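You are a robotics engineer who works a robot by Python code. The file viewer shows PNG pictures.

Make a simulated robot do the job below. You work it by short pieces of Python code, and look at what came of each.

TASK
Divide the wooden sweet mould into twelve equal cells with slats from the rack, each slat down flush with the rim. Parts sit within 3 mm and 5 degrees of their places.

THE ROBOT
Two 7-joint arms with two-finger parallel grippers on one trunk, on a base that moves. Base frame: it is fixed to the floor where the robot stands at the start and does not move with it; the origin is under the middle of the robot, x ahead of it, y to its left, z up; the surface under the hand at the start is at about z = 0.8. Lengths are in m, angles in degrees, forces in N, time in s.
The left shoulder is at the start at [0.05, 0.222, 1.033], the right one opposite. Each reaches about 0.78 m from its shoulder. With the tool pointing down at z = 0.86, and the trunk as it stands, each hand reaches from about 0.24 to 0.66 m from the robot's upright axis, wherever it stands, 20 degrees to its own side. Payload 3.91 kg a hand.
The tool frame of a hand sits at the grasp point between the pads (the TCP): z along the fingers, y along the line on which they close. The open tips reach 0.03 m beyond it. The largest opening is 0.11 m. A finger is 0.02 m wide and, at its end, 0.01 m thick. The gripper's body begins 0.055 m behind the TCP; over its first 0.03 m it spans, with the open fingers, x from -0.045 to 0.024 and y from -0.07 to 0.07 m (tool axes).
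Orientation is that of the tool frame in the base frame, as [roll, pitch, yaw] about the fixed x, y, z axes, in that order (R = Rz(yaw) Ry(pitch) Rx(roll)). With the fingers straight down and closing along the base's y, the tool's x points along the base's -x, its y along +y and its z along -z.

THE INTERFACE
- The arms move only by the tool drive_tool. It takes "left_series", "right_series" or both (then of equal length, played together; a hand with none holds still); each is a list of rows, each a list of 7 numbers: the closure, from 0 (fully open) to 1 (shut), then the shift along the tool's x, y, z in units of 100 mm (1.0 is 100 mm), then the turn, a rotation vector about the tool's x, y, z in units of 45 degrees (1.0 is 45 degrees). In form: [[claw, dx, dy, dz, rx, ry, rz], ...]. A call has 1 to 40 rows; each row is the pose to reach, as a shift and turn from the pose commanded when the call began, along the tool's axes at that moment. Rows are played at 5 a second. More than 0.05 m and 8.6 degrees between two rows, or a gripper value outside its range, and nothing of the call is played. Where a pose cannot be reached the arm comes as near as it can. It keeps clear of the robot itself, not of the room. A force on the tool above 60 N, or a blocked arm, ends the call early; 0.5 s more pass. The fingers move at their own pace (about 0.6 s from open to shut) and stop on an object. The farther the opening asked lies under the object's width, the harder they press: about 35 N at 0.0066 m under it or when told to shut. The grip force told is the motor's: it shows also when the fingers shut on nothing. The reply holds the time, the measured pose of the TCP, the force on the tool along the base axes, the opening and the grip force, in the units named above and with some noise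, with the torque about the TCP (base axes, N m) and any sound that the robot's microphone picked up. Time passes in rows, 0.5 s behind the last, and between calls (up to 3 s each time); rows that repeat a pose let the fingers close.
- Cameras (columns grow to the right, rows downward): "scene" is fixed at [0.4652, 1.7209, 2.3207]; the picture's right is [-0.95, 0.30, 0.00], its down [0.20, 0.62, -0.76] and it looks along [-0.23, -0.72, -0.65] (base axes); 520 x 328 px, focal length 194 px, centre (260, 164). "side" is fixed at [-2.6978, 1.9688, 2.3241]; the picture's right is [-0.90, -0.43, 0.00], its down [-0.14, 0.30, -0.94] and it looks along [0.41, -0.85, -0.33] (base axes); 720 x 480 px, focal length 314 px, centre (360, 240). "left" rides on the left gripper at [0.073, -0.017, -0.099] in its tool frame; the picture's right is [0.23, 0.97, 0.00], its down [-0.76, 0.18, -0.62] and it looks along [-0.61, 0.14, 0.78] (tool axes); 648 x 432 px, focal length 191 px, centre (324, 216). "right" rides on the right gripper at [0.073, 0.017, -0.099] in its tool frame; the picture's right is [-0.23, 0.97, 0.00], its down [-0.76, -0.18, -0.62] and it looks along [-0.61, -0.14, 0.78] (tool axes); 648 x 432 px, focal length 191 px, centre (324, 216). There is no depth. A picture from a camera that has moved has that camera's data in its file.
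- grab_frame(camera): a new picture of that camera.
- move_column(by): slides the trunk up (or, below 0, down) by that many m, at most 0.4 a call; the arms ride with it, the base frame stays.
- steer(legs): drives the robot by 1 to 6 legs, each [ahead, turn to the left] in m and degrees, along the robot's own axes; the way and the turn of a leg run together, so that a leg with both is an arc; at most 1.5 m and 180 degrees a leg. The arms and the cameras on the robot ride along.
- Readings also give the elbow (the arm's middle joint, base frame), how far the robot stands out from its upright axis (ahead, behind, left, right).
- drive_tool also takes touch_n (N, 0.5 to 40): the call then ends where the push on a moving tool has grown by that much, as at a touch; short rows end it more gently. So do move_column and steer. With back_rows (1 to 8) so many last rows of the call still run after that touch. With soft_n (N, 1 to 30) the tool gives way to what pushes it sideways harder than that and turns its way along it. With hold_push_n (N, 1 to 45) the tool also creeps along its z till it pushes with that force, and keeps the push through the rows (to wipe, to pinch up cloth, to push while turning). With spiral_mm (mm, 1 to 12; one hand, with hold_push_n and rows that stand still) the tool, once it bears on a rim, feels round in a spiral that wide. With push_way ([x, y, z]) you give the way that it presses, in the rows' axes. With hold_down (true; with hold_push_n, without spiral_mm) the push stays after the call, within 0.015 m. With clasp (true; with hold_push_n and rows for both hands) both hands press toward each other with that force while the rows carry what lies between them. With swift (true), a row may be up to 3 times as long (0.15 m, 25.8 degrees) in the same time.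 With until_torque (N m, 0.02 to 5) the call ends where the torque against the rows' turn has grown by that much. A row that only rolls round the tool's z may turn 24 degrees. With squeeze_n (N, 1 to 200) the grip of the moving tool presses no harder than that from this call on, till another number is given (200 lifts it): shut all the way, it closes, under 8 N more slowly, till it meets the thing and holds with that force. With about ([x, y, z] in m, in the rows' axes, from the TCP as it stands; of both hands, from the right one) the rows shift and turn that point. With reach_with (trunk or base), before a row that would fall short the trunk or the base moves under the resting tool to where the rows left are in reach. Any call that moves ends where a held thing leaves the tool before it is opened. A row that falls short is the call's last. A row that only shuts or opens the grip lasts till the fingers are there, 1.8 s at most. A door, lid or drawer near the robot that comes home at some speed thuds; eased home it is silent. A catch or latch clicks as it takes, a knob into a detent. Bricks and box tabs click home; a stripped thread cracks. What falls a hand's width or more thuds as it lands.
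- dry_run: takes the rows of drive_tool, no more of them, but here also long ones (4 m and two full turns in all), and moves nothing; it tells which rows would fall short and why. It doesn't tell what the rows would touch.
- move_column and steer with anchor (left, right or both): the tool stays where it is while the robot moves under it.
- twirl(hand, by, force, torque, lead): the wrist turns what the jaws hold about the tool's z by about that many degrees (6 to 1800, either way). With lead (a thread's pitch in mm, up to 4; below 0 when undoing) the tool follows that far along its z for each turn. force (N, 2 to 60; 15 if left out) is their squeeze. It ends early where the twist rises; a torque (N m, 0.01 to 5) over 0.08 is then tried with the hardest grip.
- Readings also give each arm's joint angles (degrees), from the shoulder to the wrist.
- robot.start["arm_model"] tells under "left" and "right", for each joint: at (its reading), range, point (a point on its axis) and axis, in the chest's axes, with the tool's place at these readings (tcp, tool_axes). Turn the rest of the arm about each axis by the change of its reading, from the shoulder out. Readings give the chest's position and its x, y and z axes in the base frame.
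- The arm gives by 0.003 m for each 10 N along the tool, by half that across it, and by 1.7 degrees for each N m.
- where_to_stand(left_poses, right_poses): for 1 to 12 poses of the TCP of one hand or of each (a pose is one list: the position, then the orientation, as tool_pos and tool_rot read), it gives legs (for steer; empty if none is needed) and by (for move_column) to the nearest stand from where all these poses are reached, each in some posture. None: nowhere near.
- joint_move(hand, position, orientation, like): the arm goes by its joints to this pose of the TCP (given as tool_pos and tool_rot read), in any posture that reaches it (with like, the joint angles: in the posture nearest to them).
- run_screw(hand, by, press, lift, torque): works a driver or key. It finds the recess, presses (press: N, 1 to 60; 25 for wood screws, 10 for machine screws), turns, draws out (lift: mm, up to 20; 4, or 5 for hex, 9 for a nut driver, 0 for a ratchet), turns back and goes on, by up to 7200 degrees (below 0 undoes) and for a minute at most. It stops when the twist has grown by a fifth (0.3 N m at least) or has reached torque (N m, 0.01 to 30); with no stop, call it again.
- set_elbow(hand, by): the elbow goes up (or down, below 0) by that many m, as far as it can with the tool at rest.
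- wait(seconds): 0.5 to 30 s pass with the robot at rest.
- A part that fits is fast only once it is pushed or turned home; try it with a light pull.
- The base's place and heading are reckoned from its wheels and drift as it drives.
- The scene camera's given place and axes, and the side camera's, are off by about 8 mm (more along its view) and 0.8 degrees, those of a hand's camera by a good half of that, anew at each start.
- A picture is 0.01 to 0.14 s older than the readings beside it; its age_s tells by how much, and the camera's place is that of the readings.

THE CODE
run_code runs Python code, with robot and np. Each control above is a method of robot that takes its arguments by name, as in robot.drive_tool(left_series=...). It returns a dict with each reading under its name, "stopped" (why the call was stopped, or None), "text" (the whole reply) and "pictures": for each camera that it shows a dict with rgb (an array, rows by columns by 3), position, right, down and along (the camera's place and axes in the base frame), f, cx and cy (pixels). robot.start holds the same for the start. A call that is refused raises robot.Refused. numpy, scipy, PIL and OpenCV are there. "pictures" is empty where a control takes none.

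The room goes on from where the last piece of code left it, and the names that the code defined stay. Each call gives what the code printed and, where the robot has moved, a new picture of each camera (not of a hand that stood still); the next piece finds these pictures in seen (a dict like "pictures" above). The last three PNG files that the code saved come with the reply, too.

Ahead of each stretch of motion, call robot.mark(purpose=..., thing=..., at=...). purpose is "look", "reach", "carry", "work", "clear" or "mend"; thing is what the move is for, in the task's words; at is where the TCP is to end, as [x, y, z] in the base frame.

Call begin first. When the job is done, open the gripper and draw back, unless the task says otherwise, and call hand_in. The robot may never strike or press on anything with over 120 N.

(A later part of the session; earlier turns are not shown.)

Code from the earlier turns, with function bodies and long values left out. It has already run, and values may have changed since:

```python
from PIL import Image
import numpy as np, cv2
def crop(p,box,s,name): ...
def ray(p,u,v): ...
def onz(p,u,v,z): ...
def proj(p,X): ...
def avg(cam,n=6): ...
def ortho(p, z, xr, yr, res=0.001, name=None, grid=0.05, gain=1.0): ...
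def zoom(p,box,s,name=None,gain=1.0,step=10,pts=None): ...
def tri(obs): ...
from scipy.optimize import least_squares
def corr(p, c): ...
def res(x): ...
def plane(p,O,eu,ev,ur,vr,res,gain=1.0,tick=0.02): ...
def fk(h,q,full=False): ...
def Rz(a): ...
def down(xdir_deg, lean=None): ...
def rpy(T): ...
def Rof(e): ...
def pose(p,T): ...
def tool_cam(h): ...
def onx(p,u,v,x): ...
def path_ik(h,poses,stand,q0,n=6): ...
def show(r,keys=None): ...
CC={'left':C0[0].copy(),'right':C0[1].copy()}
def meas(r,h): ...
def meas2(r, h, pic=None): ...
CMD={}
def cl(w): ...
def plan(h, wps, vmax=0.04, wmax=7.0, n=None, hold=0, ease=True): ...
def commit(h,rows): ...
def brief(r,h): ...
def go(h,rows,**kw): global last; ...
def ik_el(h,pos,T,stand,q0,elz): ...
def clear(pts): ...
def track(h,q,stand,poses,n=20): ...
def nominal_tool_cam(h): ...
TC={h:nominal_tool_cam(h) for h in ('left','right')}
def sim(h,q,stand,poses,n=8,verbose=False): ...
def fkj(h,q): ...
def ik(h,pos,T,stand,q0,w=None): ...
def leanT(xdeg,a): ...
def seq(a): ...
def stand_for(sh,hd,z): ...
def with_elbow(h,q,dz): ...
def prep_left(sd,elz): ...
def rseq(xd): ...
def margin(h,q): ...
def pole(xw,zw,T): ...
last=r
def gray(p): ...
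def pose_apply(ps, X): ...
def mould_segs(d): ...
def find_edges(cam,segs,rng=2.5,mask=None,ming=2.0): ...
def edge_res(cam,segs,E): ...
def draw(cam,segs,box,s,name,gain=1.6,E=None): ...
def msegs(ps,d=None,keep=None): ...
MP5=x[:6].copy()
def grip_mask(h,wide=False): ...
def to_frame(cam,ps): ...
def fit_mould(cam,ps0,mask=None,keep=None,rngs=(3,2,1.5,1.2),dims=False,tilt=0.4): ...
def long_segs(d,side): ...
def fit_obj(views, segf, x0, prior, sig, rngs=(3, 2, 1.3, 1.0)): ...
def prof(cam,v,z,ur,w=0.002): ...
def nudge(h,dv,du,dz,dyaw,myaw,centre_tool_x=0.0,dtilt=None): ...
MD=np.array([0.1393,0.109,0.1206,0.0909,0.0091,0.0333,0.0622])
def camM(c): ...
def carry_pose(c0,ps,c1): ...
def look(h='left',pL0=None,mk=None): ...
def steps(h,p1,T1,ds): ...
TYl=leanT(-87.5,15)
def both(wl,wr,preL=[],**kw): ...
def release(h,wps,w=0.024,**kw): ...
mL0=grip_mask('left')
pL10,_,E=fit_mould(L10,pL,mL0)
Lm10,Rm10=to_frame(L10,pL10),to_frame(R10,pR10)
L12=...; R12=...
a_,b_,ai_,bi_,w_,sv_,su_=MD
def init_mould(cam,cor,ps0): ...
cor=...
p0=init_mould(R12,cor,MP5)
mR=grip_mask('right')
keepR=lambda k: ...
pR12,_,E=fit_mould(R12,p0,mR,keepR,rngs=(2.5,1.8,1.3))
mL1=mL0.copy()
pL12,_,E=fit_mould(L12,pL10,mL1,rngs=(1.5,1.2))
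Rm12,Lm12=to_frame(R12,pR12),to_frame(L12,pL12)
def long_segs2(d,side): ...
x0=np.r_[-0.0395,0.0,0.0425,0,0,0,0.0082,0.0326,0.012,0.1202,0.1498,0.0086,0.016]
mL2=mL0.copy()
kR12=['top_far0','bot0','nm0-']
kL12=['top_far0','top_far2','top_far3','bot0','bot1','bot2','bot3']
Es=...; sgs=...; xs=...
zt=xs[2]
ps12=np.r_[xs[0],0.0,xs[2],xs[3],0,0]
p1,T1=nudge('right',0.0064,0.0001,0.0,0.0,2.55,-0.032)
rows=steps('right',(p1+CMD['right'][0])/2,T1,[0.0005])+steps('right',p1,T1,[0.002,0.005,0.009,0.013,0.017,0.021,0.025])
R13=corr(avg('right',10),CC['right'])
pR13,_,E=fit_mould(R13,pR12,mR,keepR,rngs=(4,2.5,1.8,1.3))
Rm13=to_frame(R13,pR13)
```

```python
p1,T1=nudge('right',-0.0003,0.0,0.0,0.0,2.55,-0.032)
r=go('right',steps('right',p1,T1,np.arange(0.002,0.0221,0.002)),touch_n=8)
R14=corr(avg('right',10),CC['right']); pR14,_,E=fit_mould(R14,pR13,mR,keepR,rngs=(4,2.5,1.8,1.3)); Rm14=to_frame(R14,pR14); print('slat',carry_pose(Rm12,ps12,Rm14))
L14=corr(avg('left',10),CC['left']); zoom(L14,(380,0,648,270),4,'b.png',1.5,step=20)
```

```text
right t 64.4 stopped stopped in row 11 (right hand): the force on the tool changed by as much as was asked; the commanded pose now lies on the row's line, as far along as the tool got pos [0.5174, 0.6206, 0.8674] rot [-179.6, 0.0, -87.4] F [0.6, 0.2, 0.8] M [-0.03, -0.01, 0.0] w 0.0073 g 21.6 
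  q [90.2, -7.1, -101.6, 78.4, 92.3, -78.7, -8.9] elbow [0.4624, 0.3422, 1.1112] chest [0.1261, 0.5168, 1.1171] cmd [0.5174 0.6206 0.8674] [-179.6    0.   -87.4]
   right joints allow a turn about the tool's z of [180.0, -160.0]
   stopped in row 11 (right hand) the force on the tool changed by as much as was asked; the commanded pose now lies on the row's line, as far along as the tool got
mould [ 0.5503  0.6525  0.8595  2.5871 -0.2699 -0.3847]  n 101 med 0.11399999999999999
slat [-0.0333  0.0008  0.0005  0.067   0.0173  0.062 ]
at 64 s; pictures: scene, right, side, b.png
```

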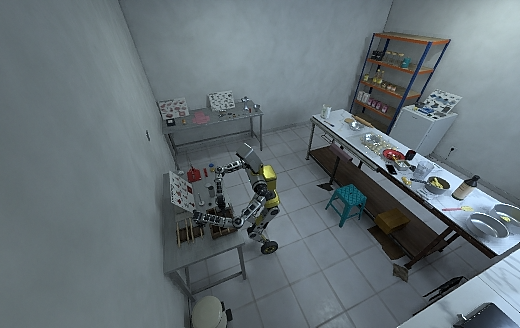

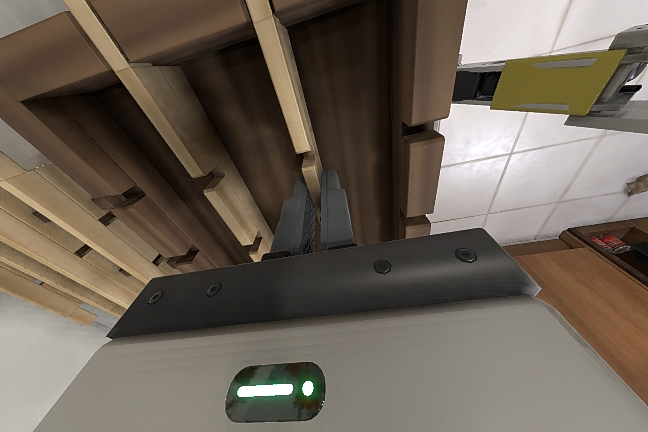

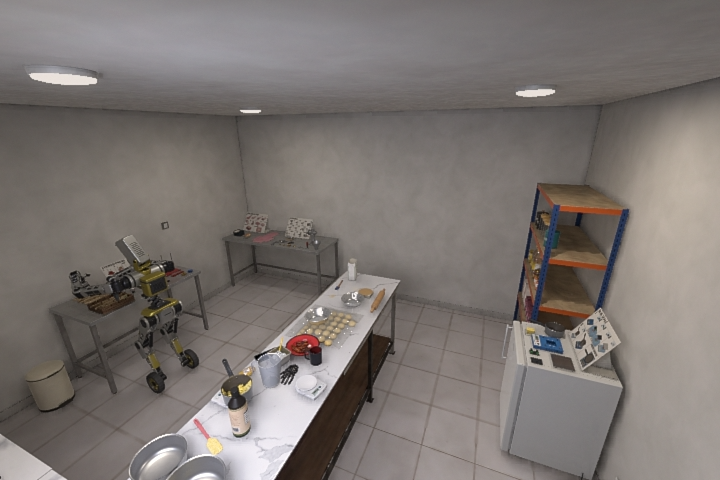

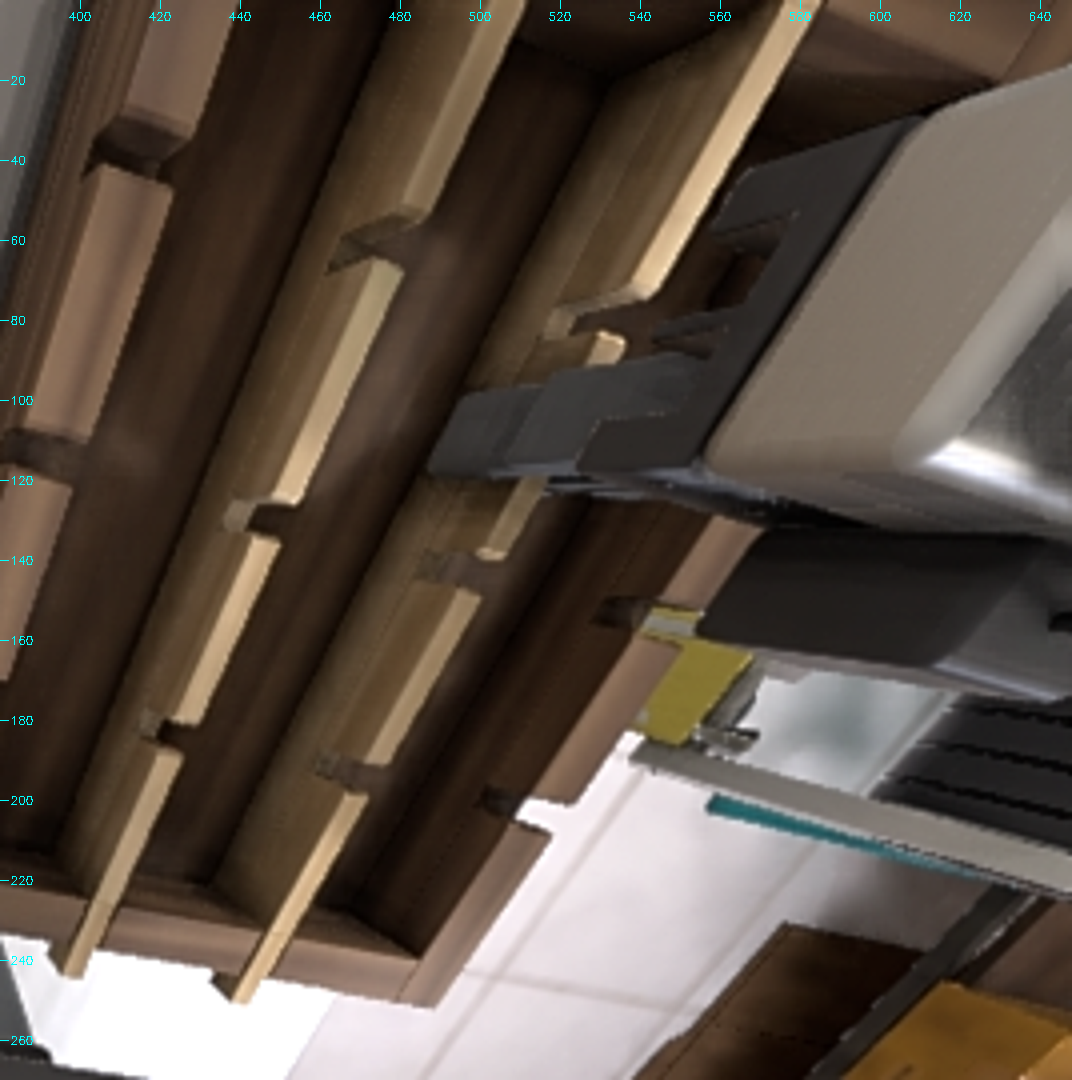

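```python
restR=np.array([0.40,0.365,1.03]); TXr=down(181)
robot.mark(purpose="clear",thing="second long slat",at=[float(v) for v in restR])
pr_,Tr_=CMD['right']
rows=release('right',[(pr_+[0,0,0.05],Tr_,cl(0.026)),(restR,TXr,cl(0.026))],vmax=0.035)
d=robot.dry_run(right_series=rows)['text']; print(d)
if 'every row is in reach' in d: r=go('right',rows)
TXl=leanT(182.55,15)
lp=[pose([0.913,0.668,0.855],TYl),pose([0.913,0.668,0.91],TYl)]+[pose([0.548,y,z],TXl) for y in (0.592,0.654,0.716) for z in (0.866,0.92)]
print(robot.where_to_stand(left_poses=lp)['text'])
qn=np.array(last['left_joint angles'])
for d_ in (0.16,0.175,0.19):
    sb=(0.1265+d_,0.517-0.027*d_,-1.55,1.115); s=[]
    for rk,y in (((0.913,0.668),0.592),((0.84,0.665),0.654),((0.733,0.661),0.716)):
        s+=[([*rk,0.905],TYl),([*rk,0.855],TYl),([*rk,0.915],TYl),([0.548,y,0.915],TXl),([0.548,y,0.866],TXl),([0.548,y,0.915],TXl)]
    print(d_,sim('left',qn,sb,s,n=8,verbose=(d_==0.175))[:2])
```

```text
every row is in reach
right t 69.2 stopped None pos [0.3996, 0.3635, 1.0307] rot [179.7, 0.0, -179.0] F [-1.1, -0.4, 0.9] M [0.0, -0.01, -0.02] w 0.0254 g 0.1 
  q [117.7, 48.8, -93.2, 134.8, 115.4, -89.5, 82.9] elbow [0.3536, 0.0809, 1.2108] chest [0.1261, 0.5167, 1.1174] cmd [0.4   0.365 1.03 ] [-180.    0. -179.]
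   right joints allow a turn about the tool's z of [120.0, -260.0]
legs: [[0.075, 0.0], [0.0, -30.0]]
by: 0.0
0.16 ([0, 0, 0, 0, 0, 0, 0, 0, 0, 0, 0, 0, 0, 0, 0, 0, 0, 0], np.float64(0.99))
    [0.913 0.668 0.905] [ 78.  21. -65.  46.  81. -90. 117.] 0.0 0.0 [0.64  0.814 1.063]
    [0.913 0.668 0.855] [ 74.  20. -66.  44.  80. -85. 114.] 0.1 0.1 [0.637 0.808 1.042]
    [0.913 0.668 0.915] [ 79.  21. -65.  47.  81. -91. 117.] 0.0 0.0 [0.641 0.814 1.068]
    [0.548 0.592 0.915] [  66.   32.  -70.  131.   94. -105.  102.] 0.0 0.1 [0.603 0.87  1.015]
    [0.548 0.592 0.866] [  60.   34.  -76.  130.   84. -101.   98.] 0.1 0.1 [0.588 0.877 0.992]
    [0.548 0.592 0.915] [  66.   32.  -70.  131.   94. -105.  102.] 0.1 0.1 [0.602 0.87  1.014]
    [0.84  0.665 0.905] [ 70.  34. -63.  78.  81. -91. 133.] 0.0 0.0 [0.606 0.879 1.037]
    [0.84  0.665 0.855] [ 66.  34. -64.  76.  79. -86. 131.] 0.0 0.0 [0.6   0.876 1.017]
    [0.84  0.665 0.915] [ 71.  34. -62.  78.  82. -93. 133.] 0.1 0.1 [0.607 0.879 1.042]
    [0.548 0.654 0.915] [  63.   47.  -66.  137.   96. -105.   93.] 0.0 0.0 [0.56  0.933 1.024]
    [0.548 0.654 0.866] [  57.   48.  -71.  135.   85. -101.   89.] 0.1 0.1 [0.545 0.937 1.004]
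    [0.548 0.654 0.915] [  63.   47.  -66.  137.   96. -105.   93.] 0.1 0.1 [0.56  0.933 1.024]
    [0.733 0.661 0.905] [ 63.  47. -61. 108.  83. -91. 150.] 0.0 0.0 [0.559 0.934 1.026]
    [0.733 0.661 0.855] [ 58.  47. -64. 107.  78. -85. 148.] 0.1 0.1 [0.551 0.934 1.008]
    [0.733 0.661 0.915] [ 64.  47. -60. 109.  84. -92. 150.] 0.1 0.1 [0.561 0.934 1.03 ]
    [0.548 0.716 0.915] [  60.   63.  -61.  139.   97. -104.   80.] 0.0 0.0 [0.501 0.985 1.046]
    [0.548 0.716 0.866] [ 53.  63. -66. 138.  87. -99.  76.] 0.1 0.1 [0.491 0.986 1.03 ]
    [0.548 0.716 0.915] [  60.   63.  -61.  139.   97. -104.   80.] 0.1 0.1 [0.501 0.985 1.046]
0.175 ([0, 0, 0, 0, 0, 0, 0, 0, 0, 0, 0, 0, 0, 0, 0, 0, 0, 0], np.float64(0.99))
0.19 ([0, 0, 0, 0, 0, 0, 0, 0, 0, 0, 0, 0, 0, 0, 0, 0, 0, 0], np.float64(0.99))
at 69 s; pictures: scene, right, side
```

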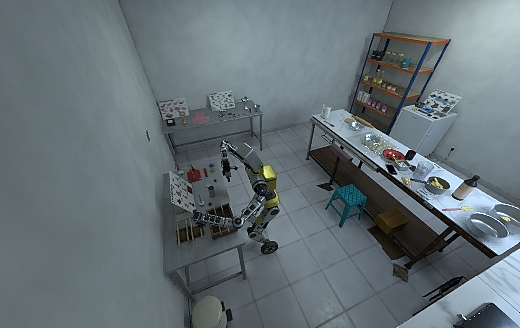

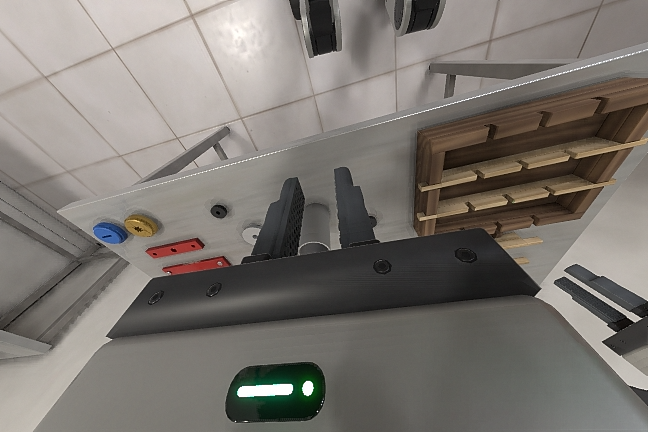

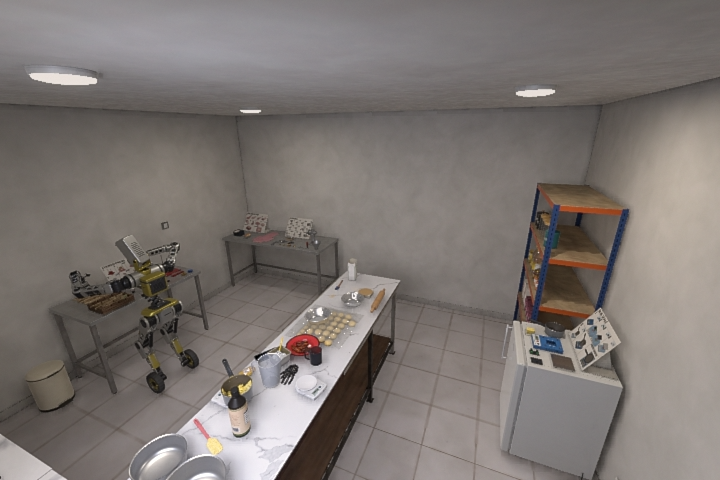

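```python
print(robot.where_to_stand(left_poses=[pose([0.913,0.668,0.855],TYl)],right_poses=[pose([0.90,0.29,0.90],down(181))])['text'])
A15={c:avg(c,10) for c in ('left','right')}; L15=corr(A15['left'],CC['left']); R15=corr(A15['right'],CC['right'])
print('knees',onz(R15,323,50,0.47),onz(R15,415,30,0.47),'table edge',onz(R15,400,115.5,0.8),onz(R15,560,68,0.8))
# side views of the rack slats in the mould frame (right camera, close view)
ims=[]
for cam,v in ((Rm12,0.183),):
    ims.append(plane(cam,[v,0,0],[0,1,0],[0,0,1],(-0.14,0.14),(-0.06,0.01),0.00025,1.1,0.01))
Lm15=to_frame(L15,fit_mould(L15,pL10,mL0)[0])
for v in (0.2895,0.362):
    ims.append(plane(Lm15,[v,0,0],[0,1,0],[0,0,1],(-0.14,0.14),(-0.06,0.01),0.00025,1.4,0.01))
Image.fromarray(np.vstack(ims)).save('a.png')
Image.fromarray(plane(Lm15,[0,0,-0.012],[0,1,0],[1,0,0],(-0.08,0.15),(0.16,0.39),0.00025,1.4,0.01)).save('b.png')
Image.fromarray(plane(Rm10,[0,0,-0.012],[0,1,0],[1,0,0],(-0.13,0.15),(0.16,0.39),0.0003,1.1,0.01)).save('c.png')
```

```text
legs: None
by: None
knees [0.3006 0.3869 0.47  ] [0.312  0.6188 0.47  ] table edge [0.4151 0.4841 0.8   ] [0.4012 0.6965 0.8   ]
mould [ 0.5428  0.6534  0.8589  2.7494 -0.7814 -0.1555]  n 91 med 0.096
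at 69 s; pictures: scene, side, a.png, b.png, c.png
```

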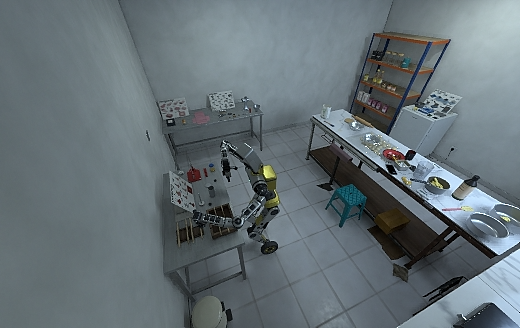

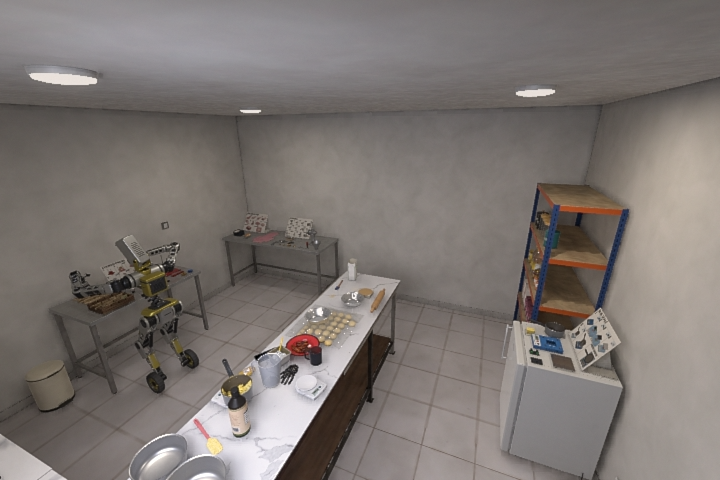

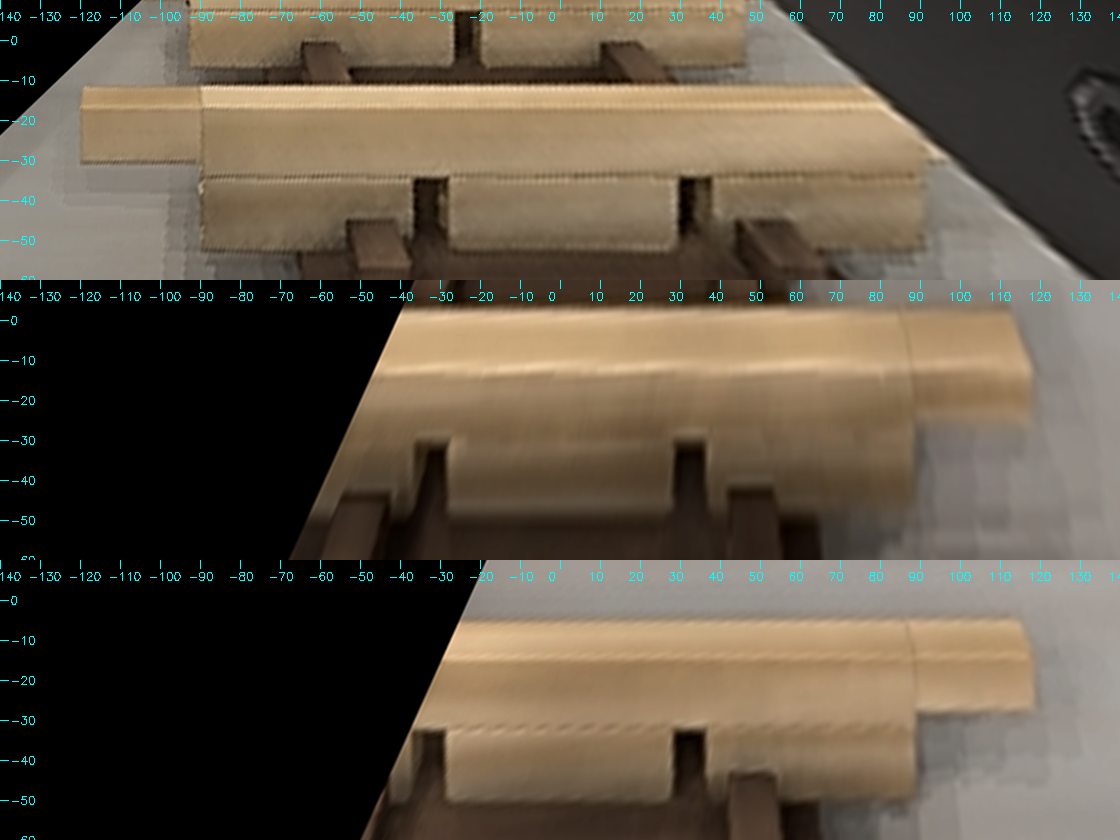

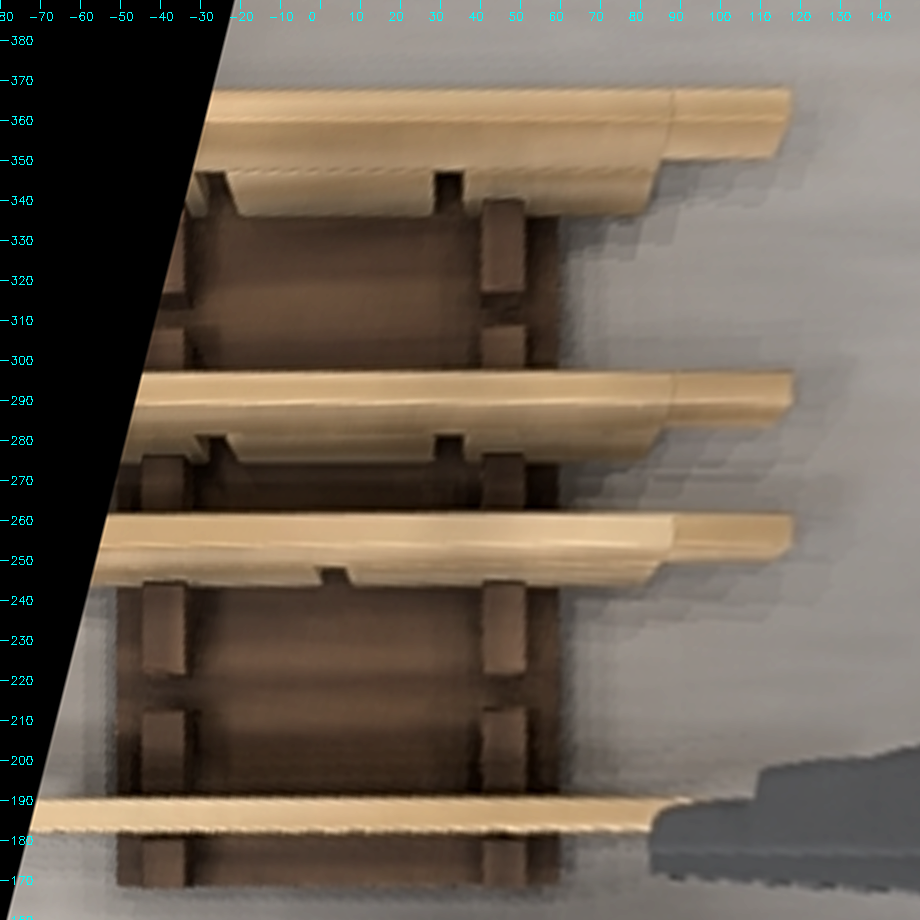

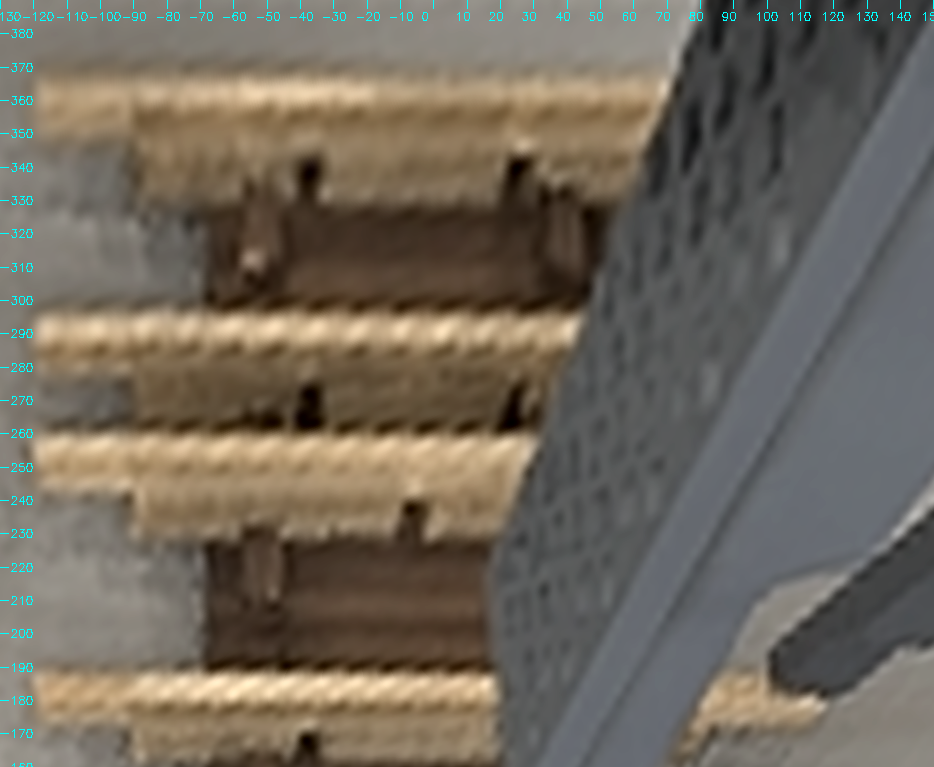

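```python
robot.mark(purpose="reach",thing="far short slat in the rack",at=[0.909,0.67,0.853])
r=robot.steer(legs=[[0.17,0]]); last=r; show(r)
```

```text
time: 70.9
left_tool_pos: [0.8751, 0.7369, 0.9608]
left_tool_rot: [-179.9, -14.8, -87.5]
left_wrist_force: [1.3, 0.6, 0.4]
left_wrist_torque: [0.04, 0.02, 0.03]
left_width: 0.028
left_gripper_force: 0.0
left_joint angles: [78.9, 35.4, -61.7, 62.9, 84.7, -97.7, 119.5]
left_elbow: [0.6082, 0.8869, 1.0751]
right_tool_pos: [0.5732, 0.3595, 1.0303]
right_tool_rot: [179.8, 0.0, -178.9]
right_wrist_force: [0.4, 0.3, 0.1]
right_wrist_torque: [-0.02, 0.01, -0.02]
right_width: 0.0254
right_gripper_force: 0.1
right_joint angles: [117.6, 48.5, -93.2, 134.8, 115.4, -89.6, 82.9]
right_elbow: [0.5212, 0.0721, 1.212]
trunk travel left (down, up): [-0.359, 0.124]
robot x, y, heading: [0.2973, 0.5124, -1.6]
stands out: [0.626, 0.293, 0.45, 0.492]
chest position: [0.2984, 0.5129, 1.1177]
chest axes: [[0.9996, -0.0277, -0.0002], [0.0277, 0.9996, 0.0], [0.0002, 0.0, 1.0]]
at 71 s; pictures: scene, right, left, side
```

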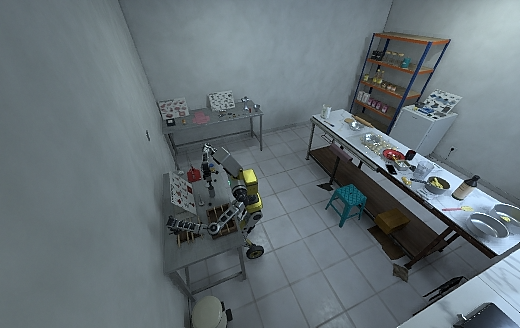

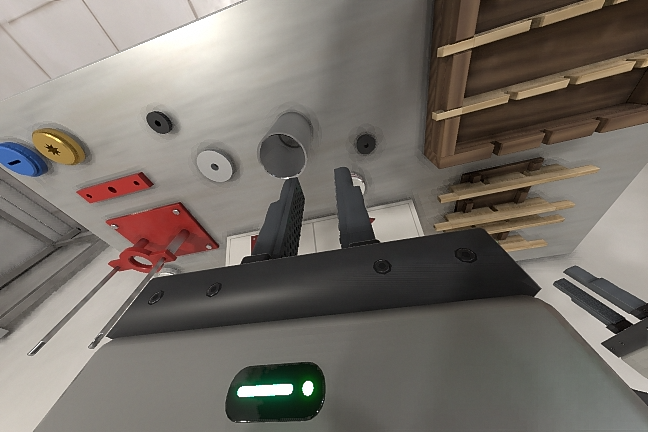

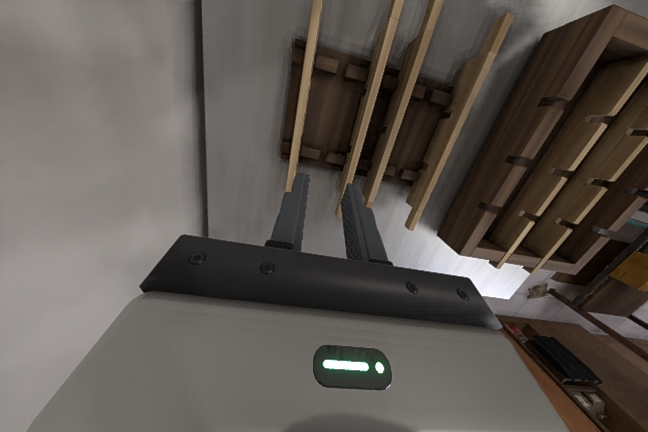

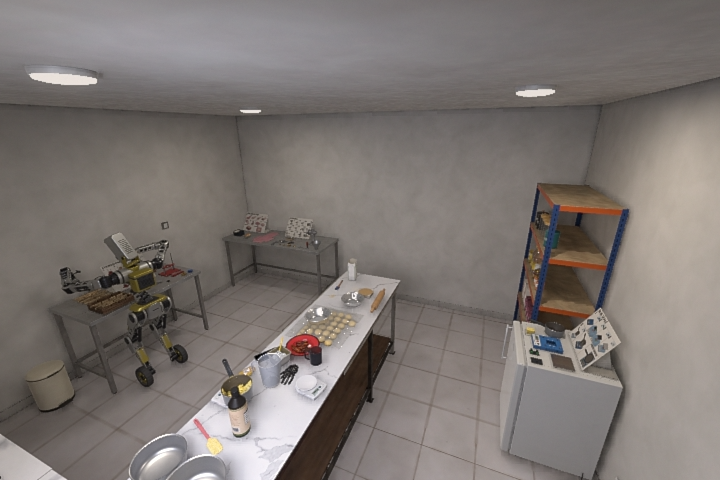

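```python
A16={c:avg(c,10) for c in ('left','right')}; L16=corr(A16['left'],CC['left']); R16=corr(A16['right'],CC['right'])
for h in ('left','right'): CMD[h]=meas2(last,h,A16[h])
sB=(0.298,0.5127,-1.58,1.1177)
pL16,_,E=fit_mould(L16,np.r_[0.545,0.653,0.8588,2.7,-0.8,-0.2],mL0,rngs=(4,3,2,1.3))
draw(L16,msegs(pL16),(420,0,648,290),3.5,'a.png',1.7,E)
ortho(L16,0.8435,(0.70,0.94),(0.58,0.82),0.00025,'b.png',gain=1.4,grid=0.02)
draw(R16,msegs(pL16),(410,0,648,190),4,'c.png',1.2)
```

```text
mould [ 0.5429  0.6527  0.8574  2.6427 -0.8011 -0.1044]  n 74 med 0.105
at 71 s; pictures: a.png, b.png, c.png
```

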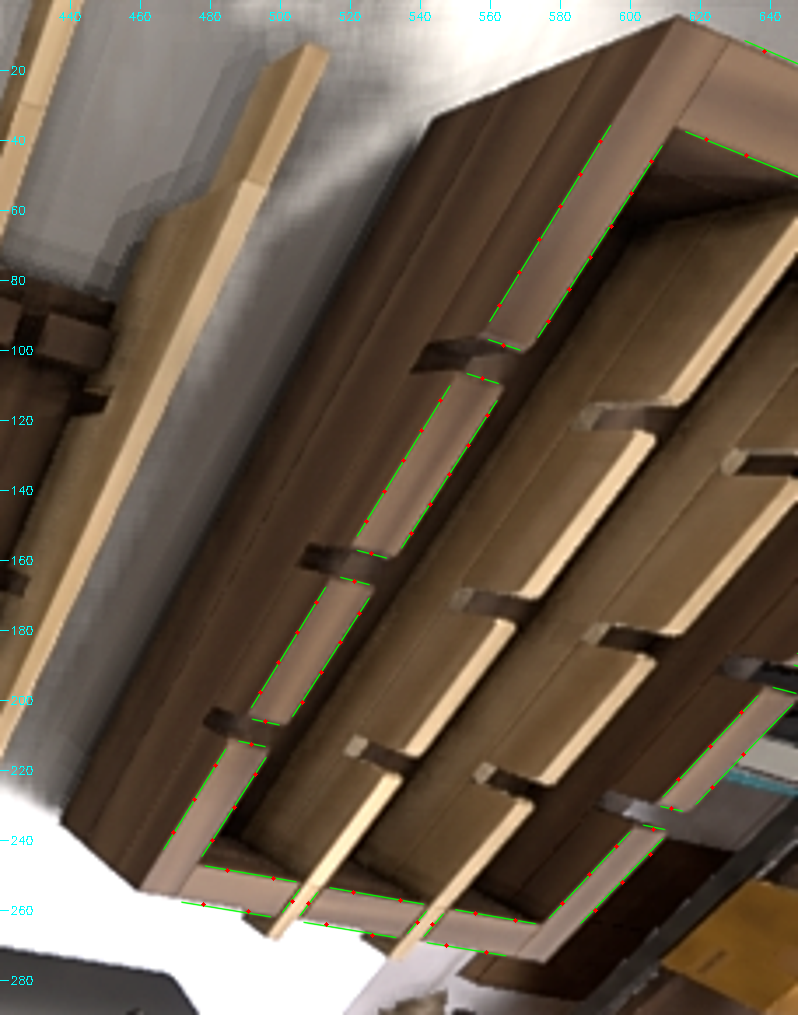

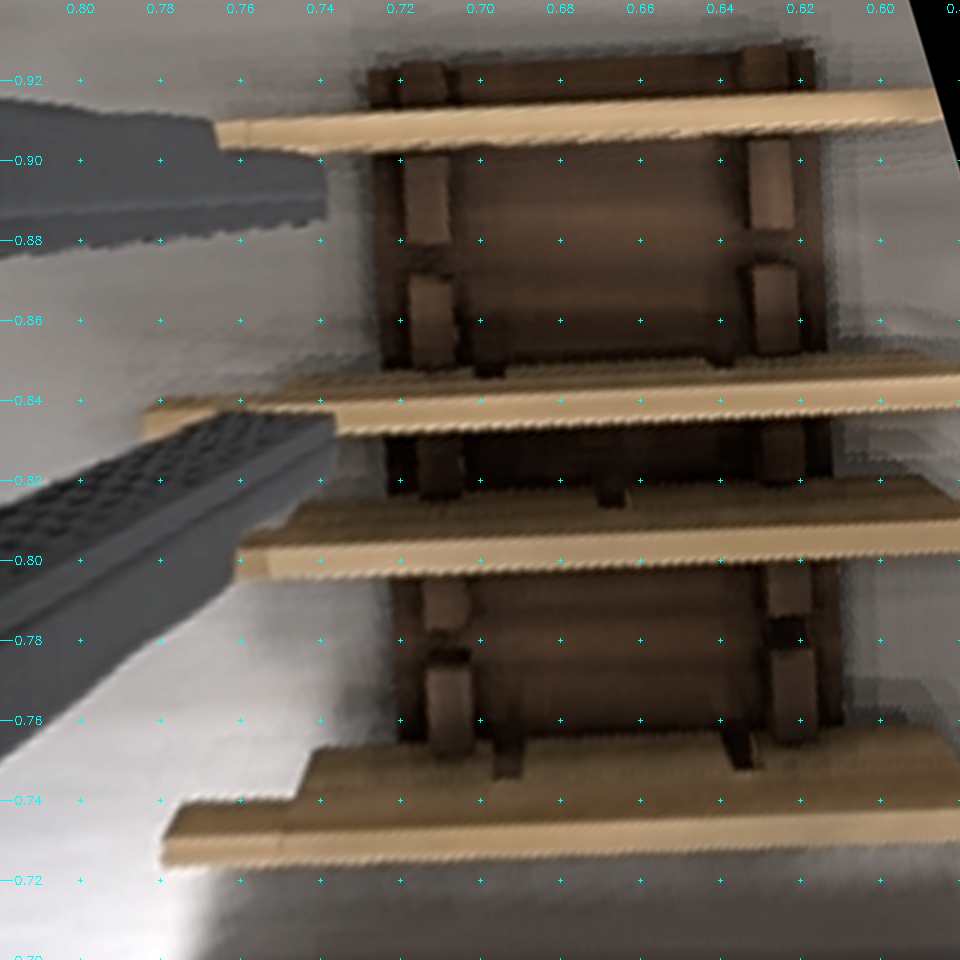

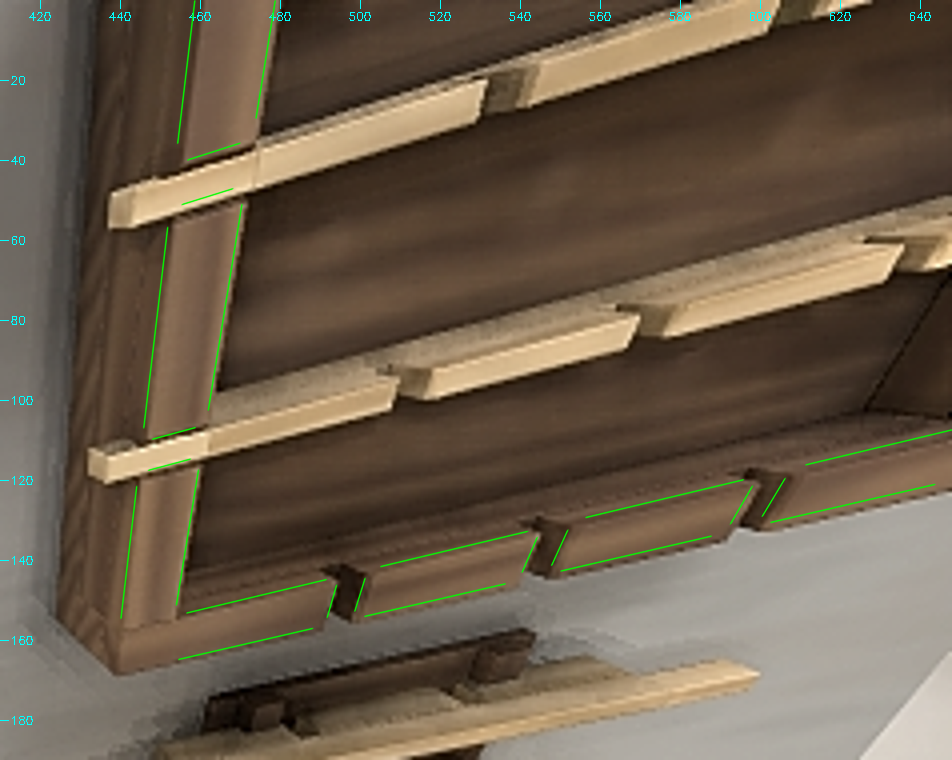

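```python
TYl=leanT(-90+2.6,15); TXl=leanT(180+2.6,15)
G=np.array([0.911,0.668,0.8335]); Pg=G-0.021*TYl[:,2]
robot.mark(purpose="reach",thing="far short slat in the rack",at=[float(v) for v in Pg])
rows=plan('left',[(Pg-0.038*TYl[:,2],TYl,cl(0.024))],vmax=0.025)
d=robot.dry_run(left_series=rows+plan('left',[(Pg,TYl,None)],n=8)[-1:])['text']; print(d)
if 'every row is in reach' in d:
    r=go('left',rows)
    L17=corr(avg('left',8),CC['left']); print(meas2(last,'left',None)[0]-CMD['left'][0])
    ortho(L17,0.8435,(0.86,0.95),(0.56,0.78),0.0002,'a.png',gain=1.4,grid=0.01)
```

```text
every row is in reach
left t 72.7 stopped None pos [0.9122, 0.6832, 0.893] rot [-180.0, -14.9, -87.5] F [0.1, 0.3, -0.3] M [0.04, 0.0, 0.01] w 0.0243 g 0.1 
  q [76.1, 21.9, -63.9, 45.8, 79.8, -89.1, 114.4] elbow [0.6362, 0.8211, 1.0584] chest [0.2989, 0.5128, 1.1177] cmd [0.9103 0.6833 0.8905] [180.  -15.  -87.4]
   left joints allow a turn about the tool's z of [280.0, -60.0]
[ 0.0019 -0.0001  0.0025]
at 73 s; pictures: scene, left, side, a.png
```

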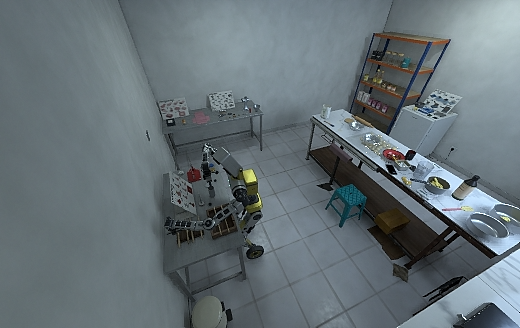

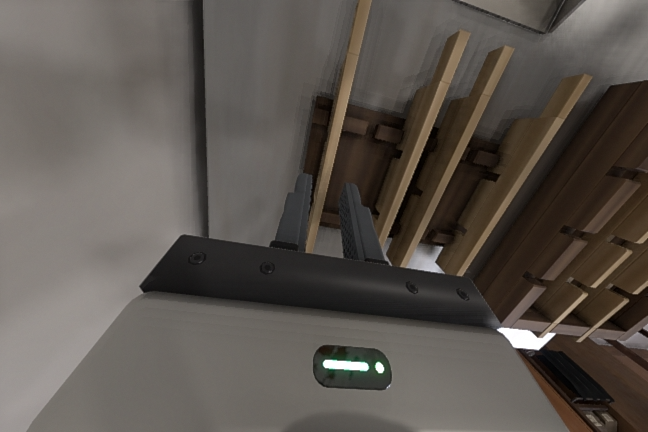

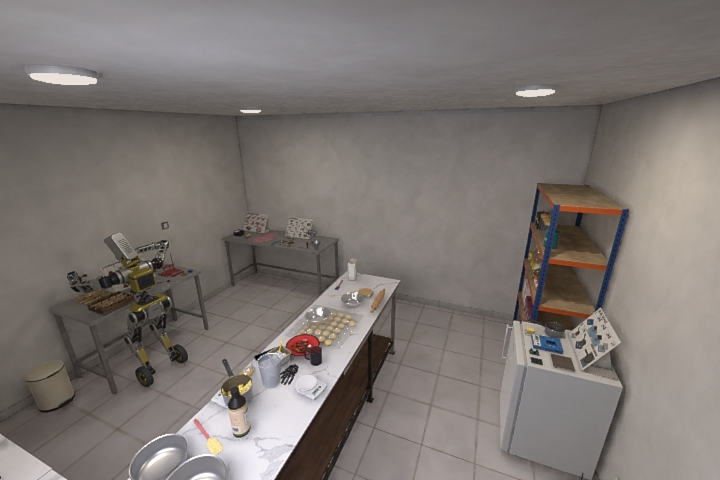

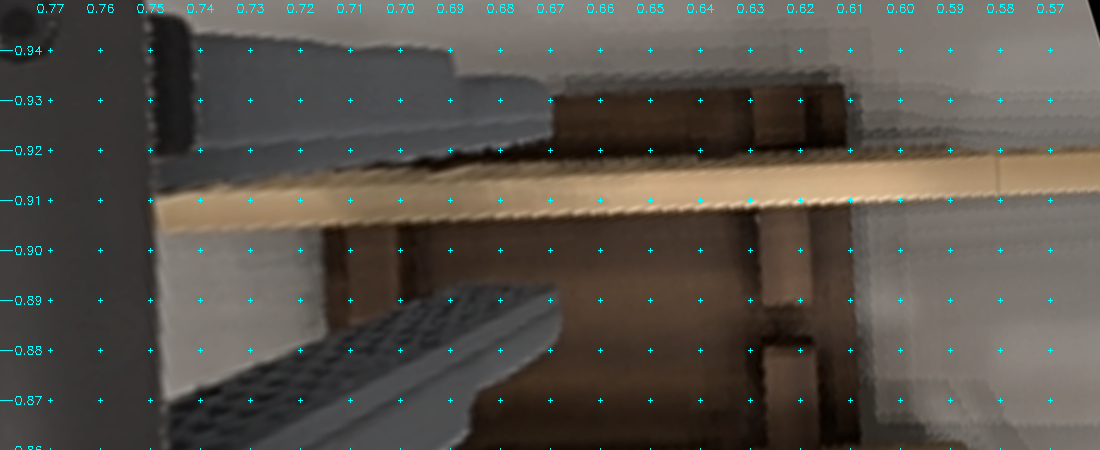

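```python
def pic_tcp(c,h,T):
    return c['position']-T@(corr(TC[h],CC[h])['position'])
off=pic_tcp(L17,'left',CMD['left'][1])-CMD['left'][0]; print('picture-cmd',off)
G=np.array([0.9118,0.6705,0.8335])-off; Pg=G-0.021*TYl[:,2]; print(G)
def grasp(h,Pg,T,w=0.022):
    rows=plan(h,[(Pg-0.02*T[:,2],T,cl(w)),(Pg,T,cl(w))],vmax=0.015); e=rows[-1][1:]
    return go(h,rows+[[cl(0.012)]+e,[1.0]+e])
r=grasp('left',Pg,TYl)
```

```text
picture-cmd [ 0.0015 -0.0006  0.0012]
[0.9103 0.6711 0.8323]
left t 75.4 stopped None pos [0.9115, 0.6737, 0.8535] rot [-179.7, -14.9, -87.5] F [2.1, -0.5, -1.0] M [0.04, -0.09, 0.07] w 0.0072 g 34.8 
  q [72.6, 20.3, -64.1, 44.2, 78.1, -85.1, 113.6] elbow [0.6334, 0.8084, 1.0384] chest [0.2987, 0.5121, 1.1184] cmd [0.9101 0.6765 0.8526] [180.  -15.  -87.4]
   left_mean force [0.78, 0.24, -0.11]
   right_mean force [0.02, 0.07, 0.07]
   left joints allow a turn about the tool's z of [280.0, -60.0]
at 75 s; pictures: scene, left, side
```

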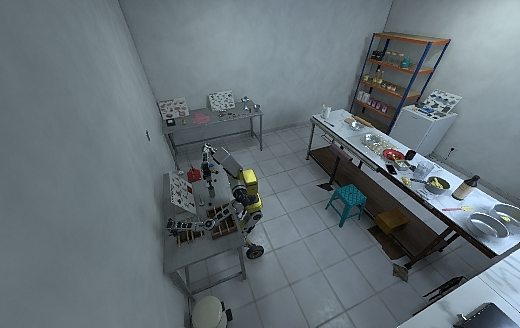

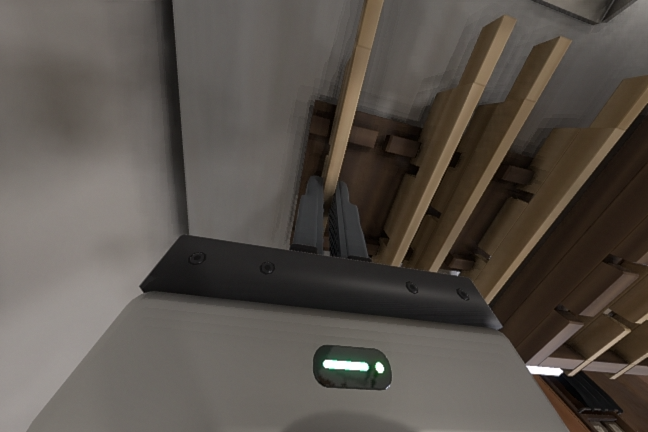

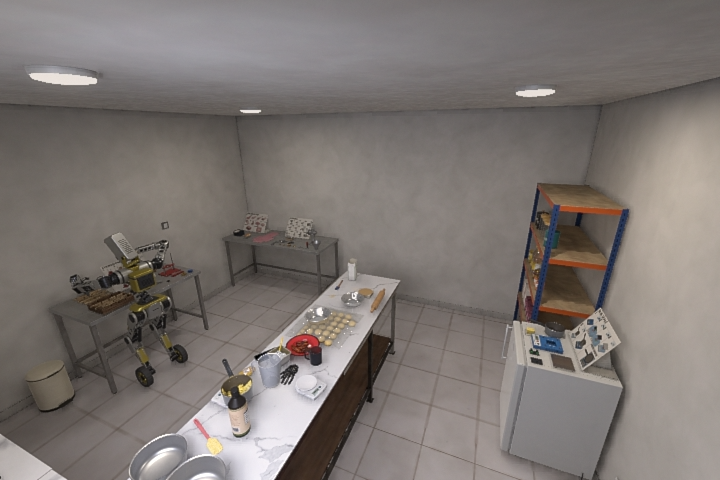

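```python
MC=np.array([0.5432,0.653,0.858]); MYaw=2.6
def slotG(u,top): return MC+Rz(MYaw)@[0,u,top-0.0105]
def carry_short(u,lift=0.085):
    p,T=CMD['left']; hov=slotG(u,0.044)-0.021*TXl[:,2]
    mid=np.array([(p[0]+hov[0])/2,max(p[1]-0.005,(p[1]+hov[1])/2),p[2]+lift+0.003])
    return hov,plan('left',[(p+[0,0,0.035],T,None),(p+[-0.015,0,lift-0.01],T,None),(mid,leanT(-90+2.6-48,15),None),(hov+[0.012,0.003,0.012],leanT(182.6+4,15),None),(hov,TXl,None)],vmax=0.032)
hov,rows=carry_short(-0.0622)
robot.mark(purpose="carry",thing="short slat to the mould's right slots",at=[float(v) for v in hov-[0,0,0.044]])
d=robot.dry_run(left_series=rows)['text']; print(len(rows),d)
if 'every row is in reach' in d:
    r=go('left',rows)
    L18=corr(avg('left',10),CC['left']); R18=corr(avg('right',10),CC['right'])
    draw(L18,msegs(np.r_[MC,MYaw,0,0]),(130,0,648,280),2.6,'a.png',1.6); zoom(R18,(410,0,648,190),4,'b.png',1.2)
```

```text
21 every row is in reach
left t 80.0 stopped None pos [0.5517, 0.5921, 0.9126] rot [-179.8, -15.0, -177.4] F [0.2, -0.1, -0.2] M [0.0, -0.01, -0.02] w 0.0072 g 35.1 
  q [72.0, 34.5, -76.4, 130.6, 95.8, -99.3, 100.3] elbow [0.6033, 0.8808, 1.0389] chest [0.2996, 0.5119, 1.1136] cmd [0.5515 0.5911 0.9118] [-180.   -15.  -177.4]
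   left joints allow a turn about the tool's z of [270.0, -70.0]
at 80 s; pictures: scene, left, side, a.png, b.png
```

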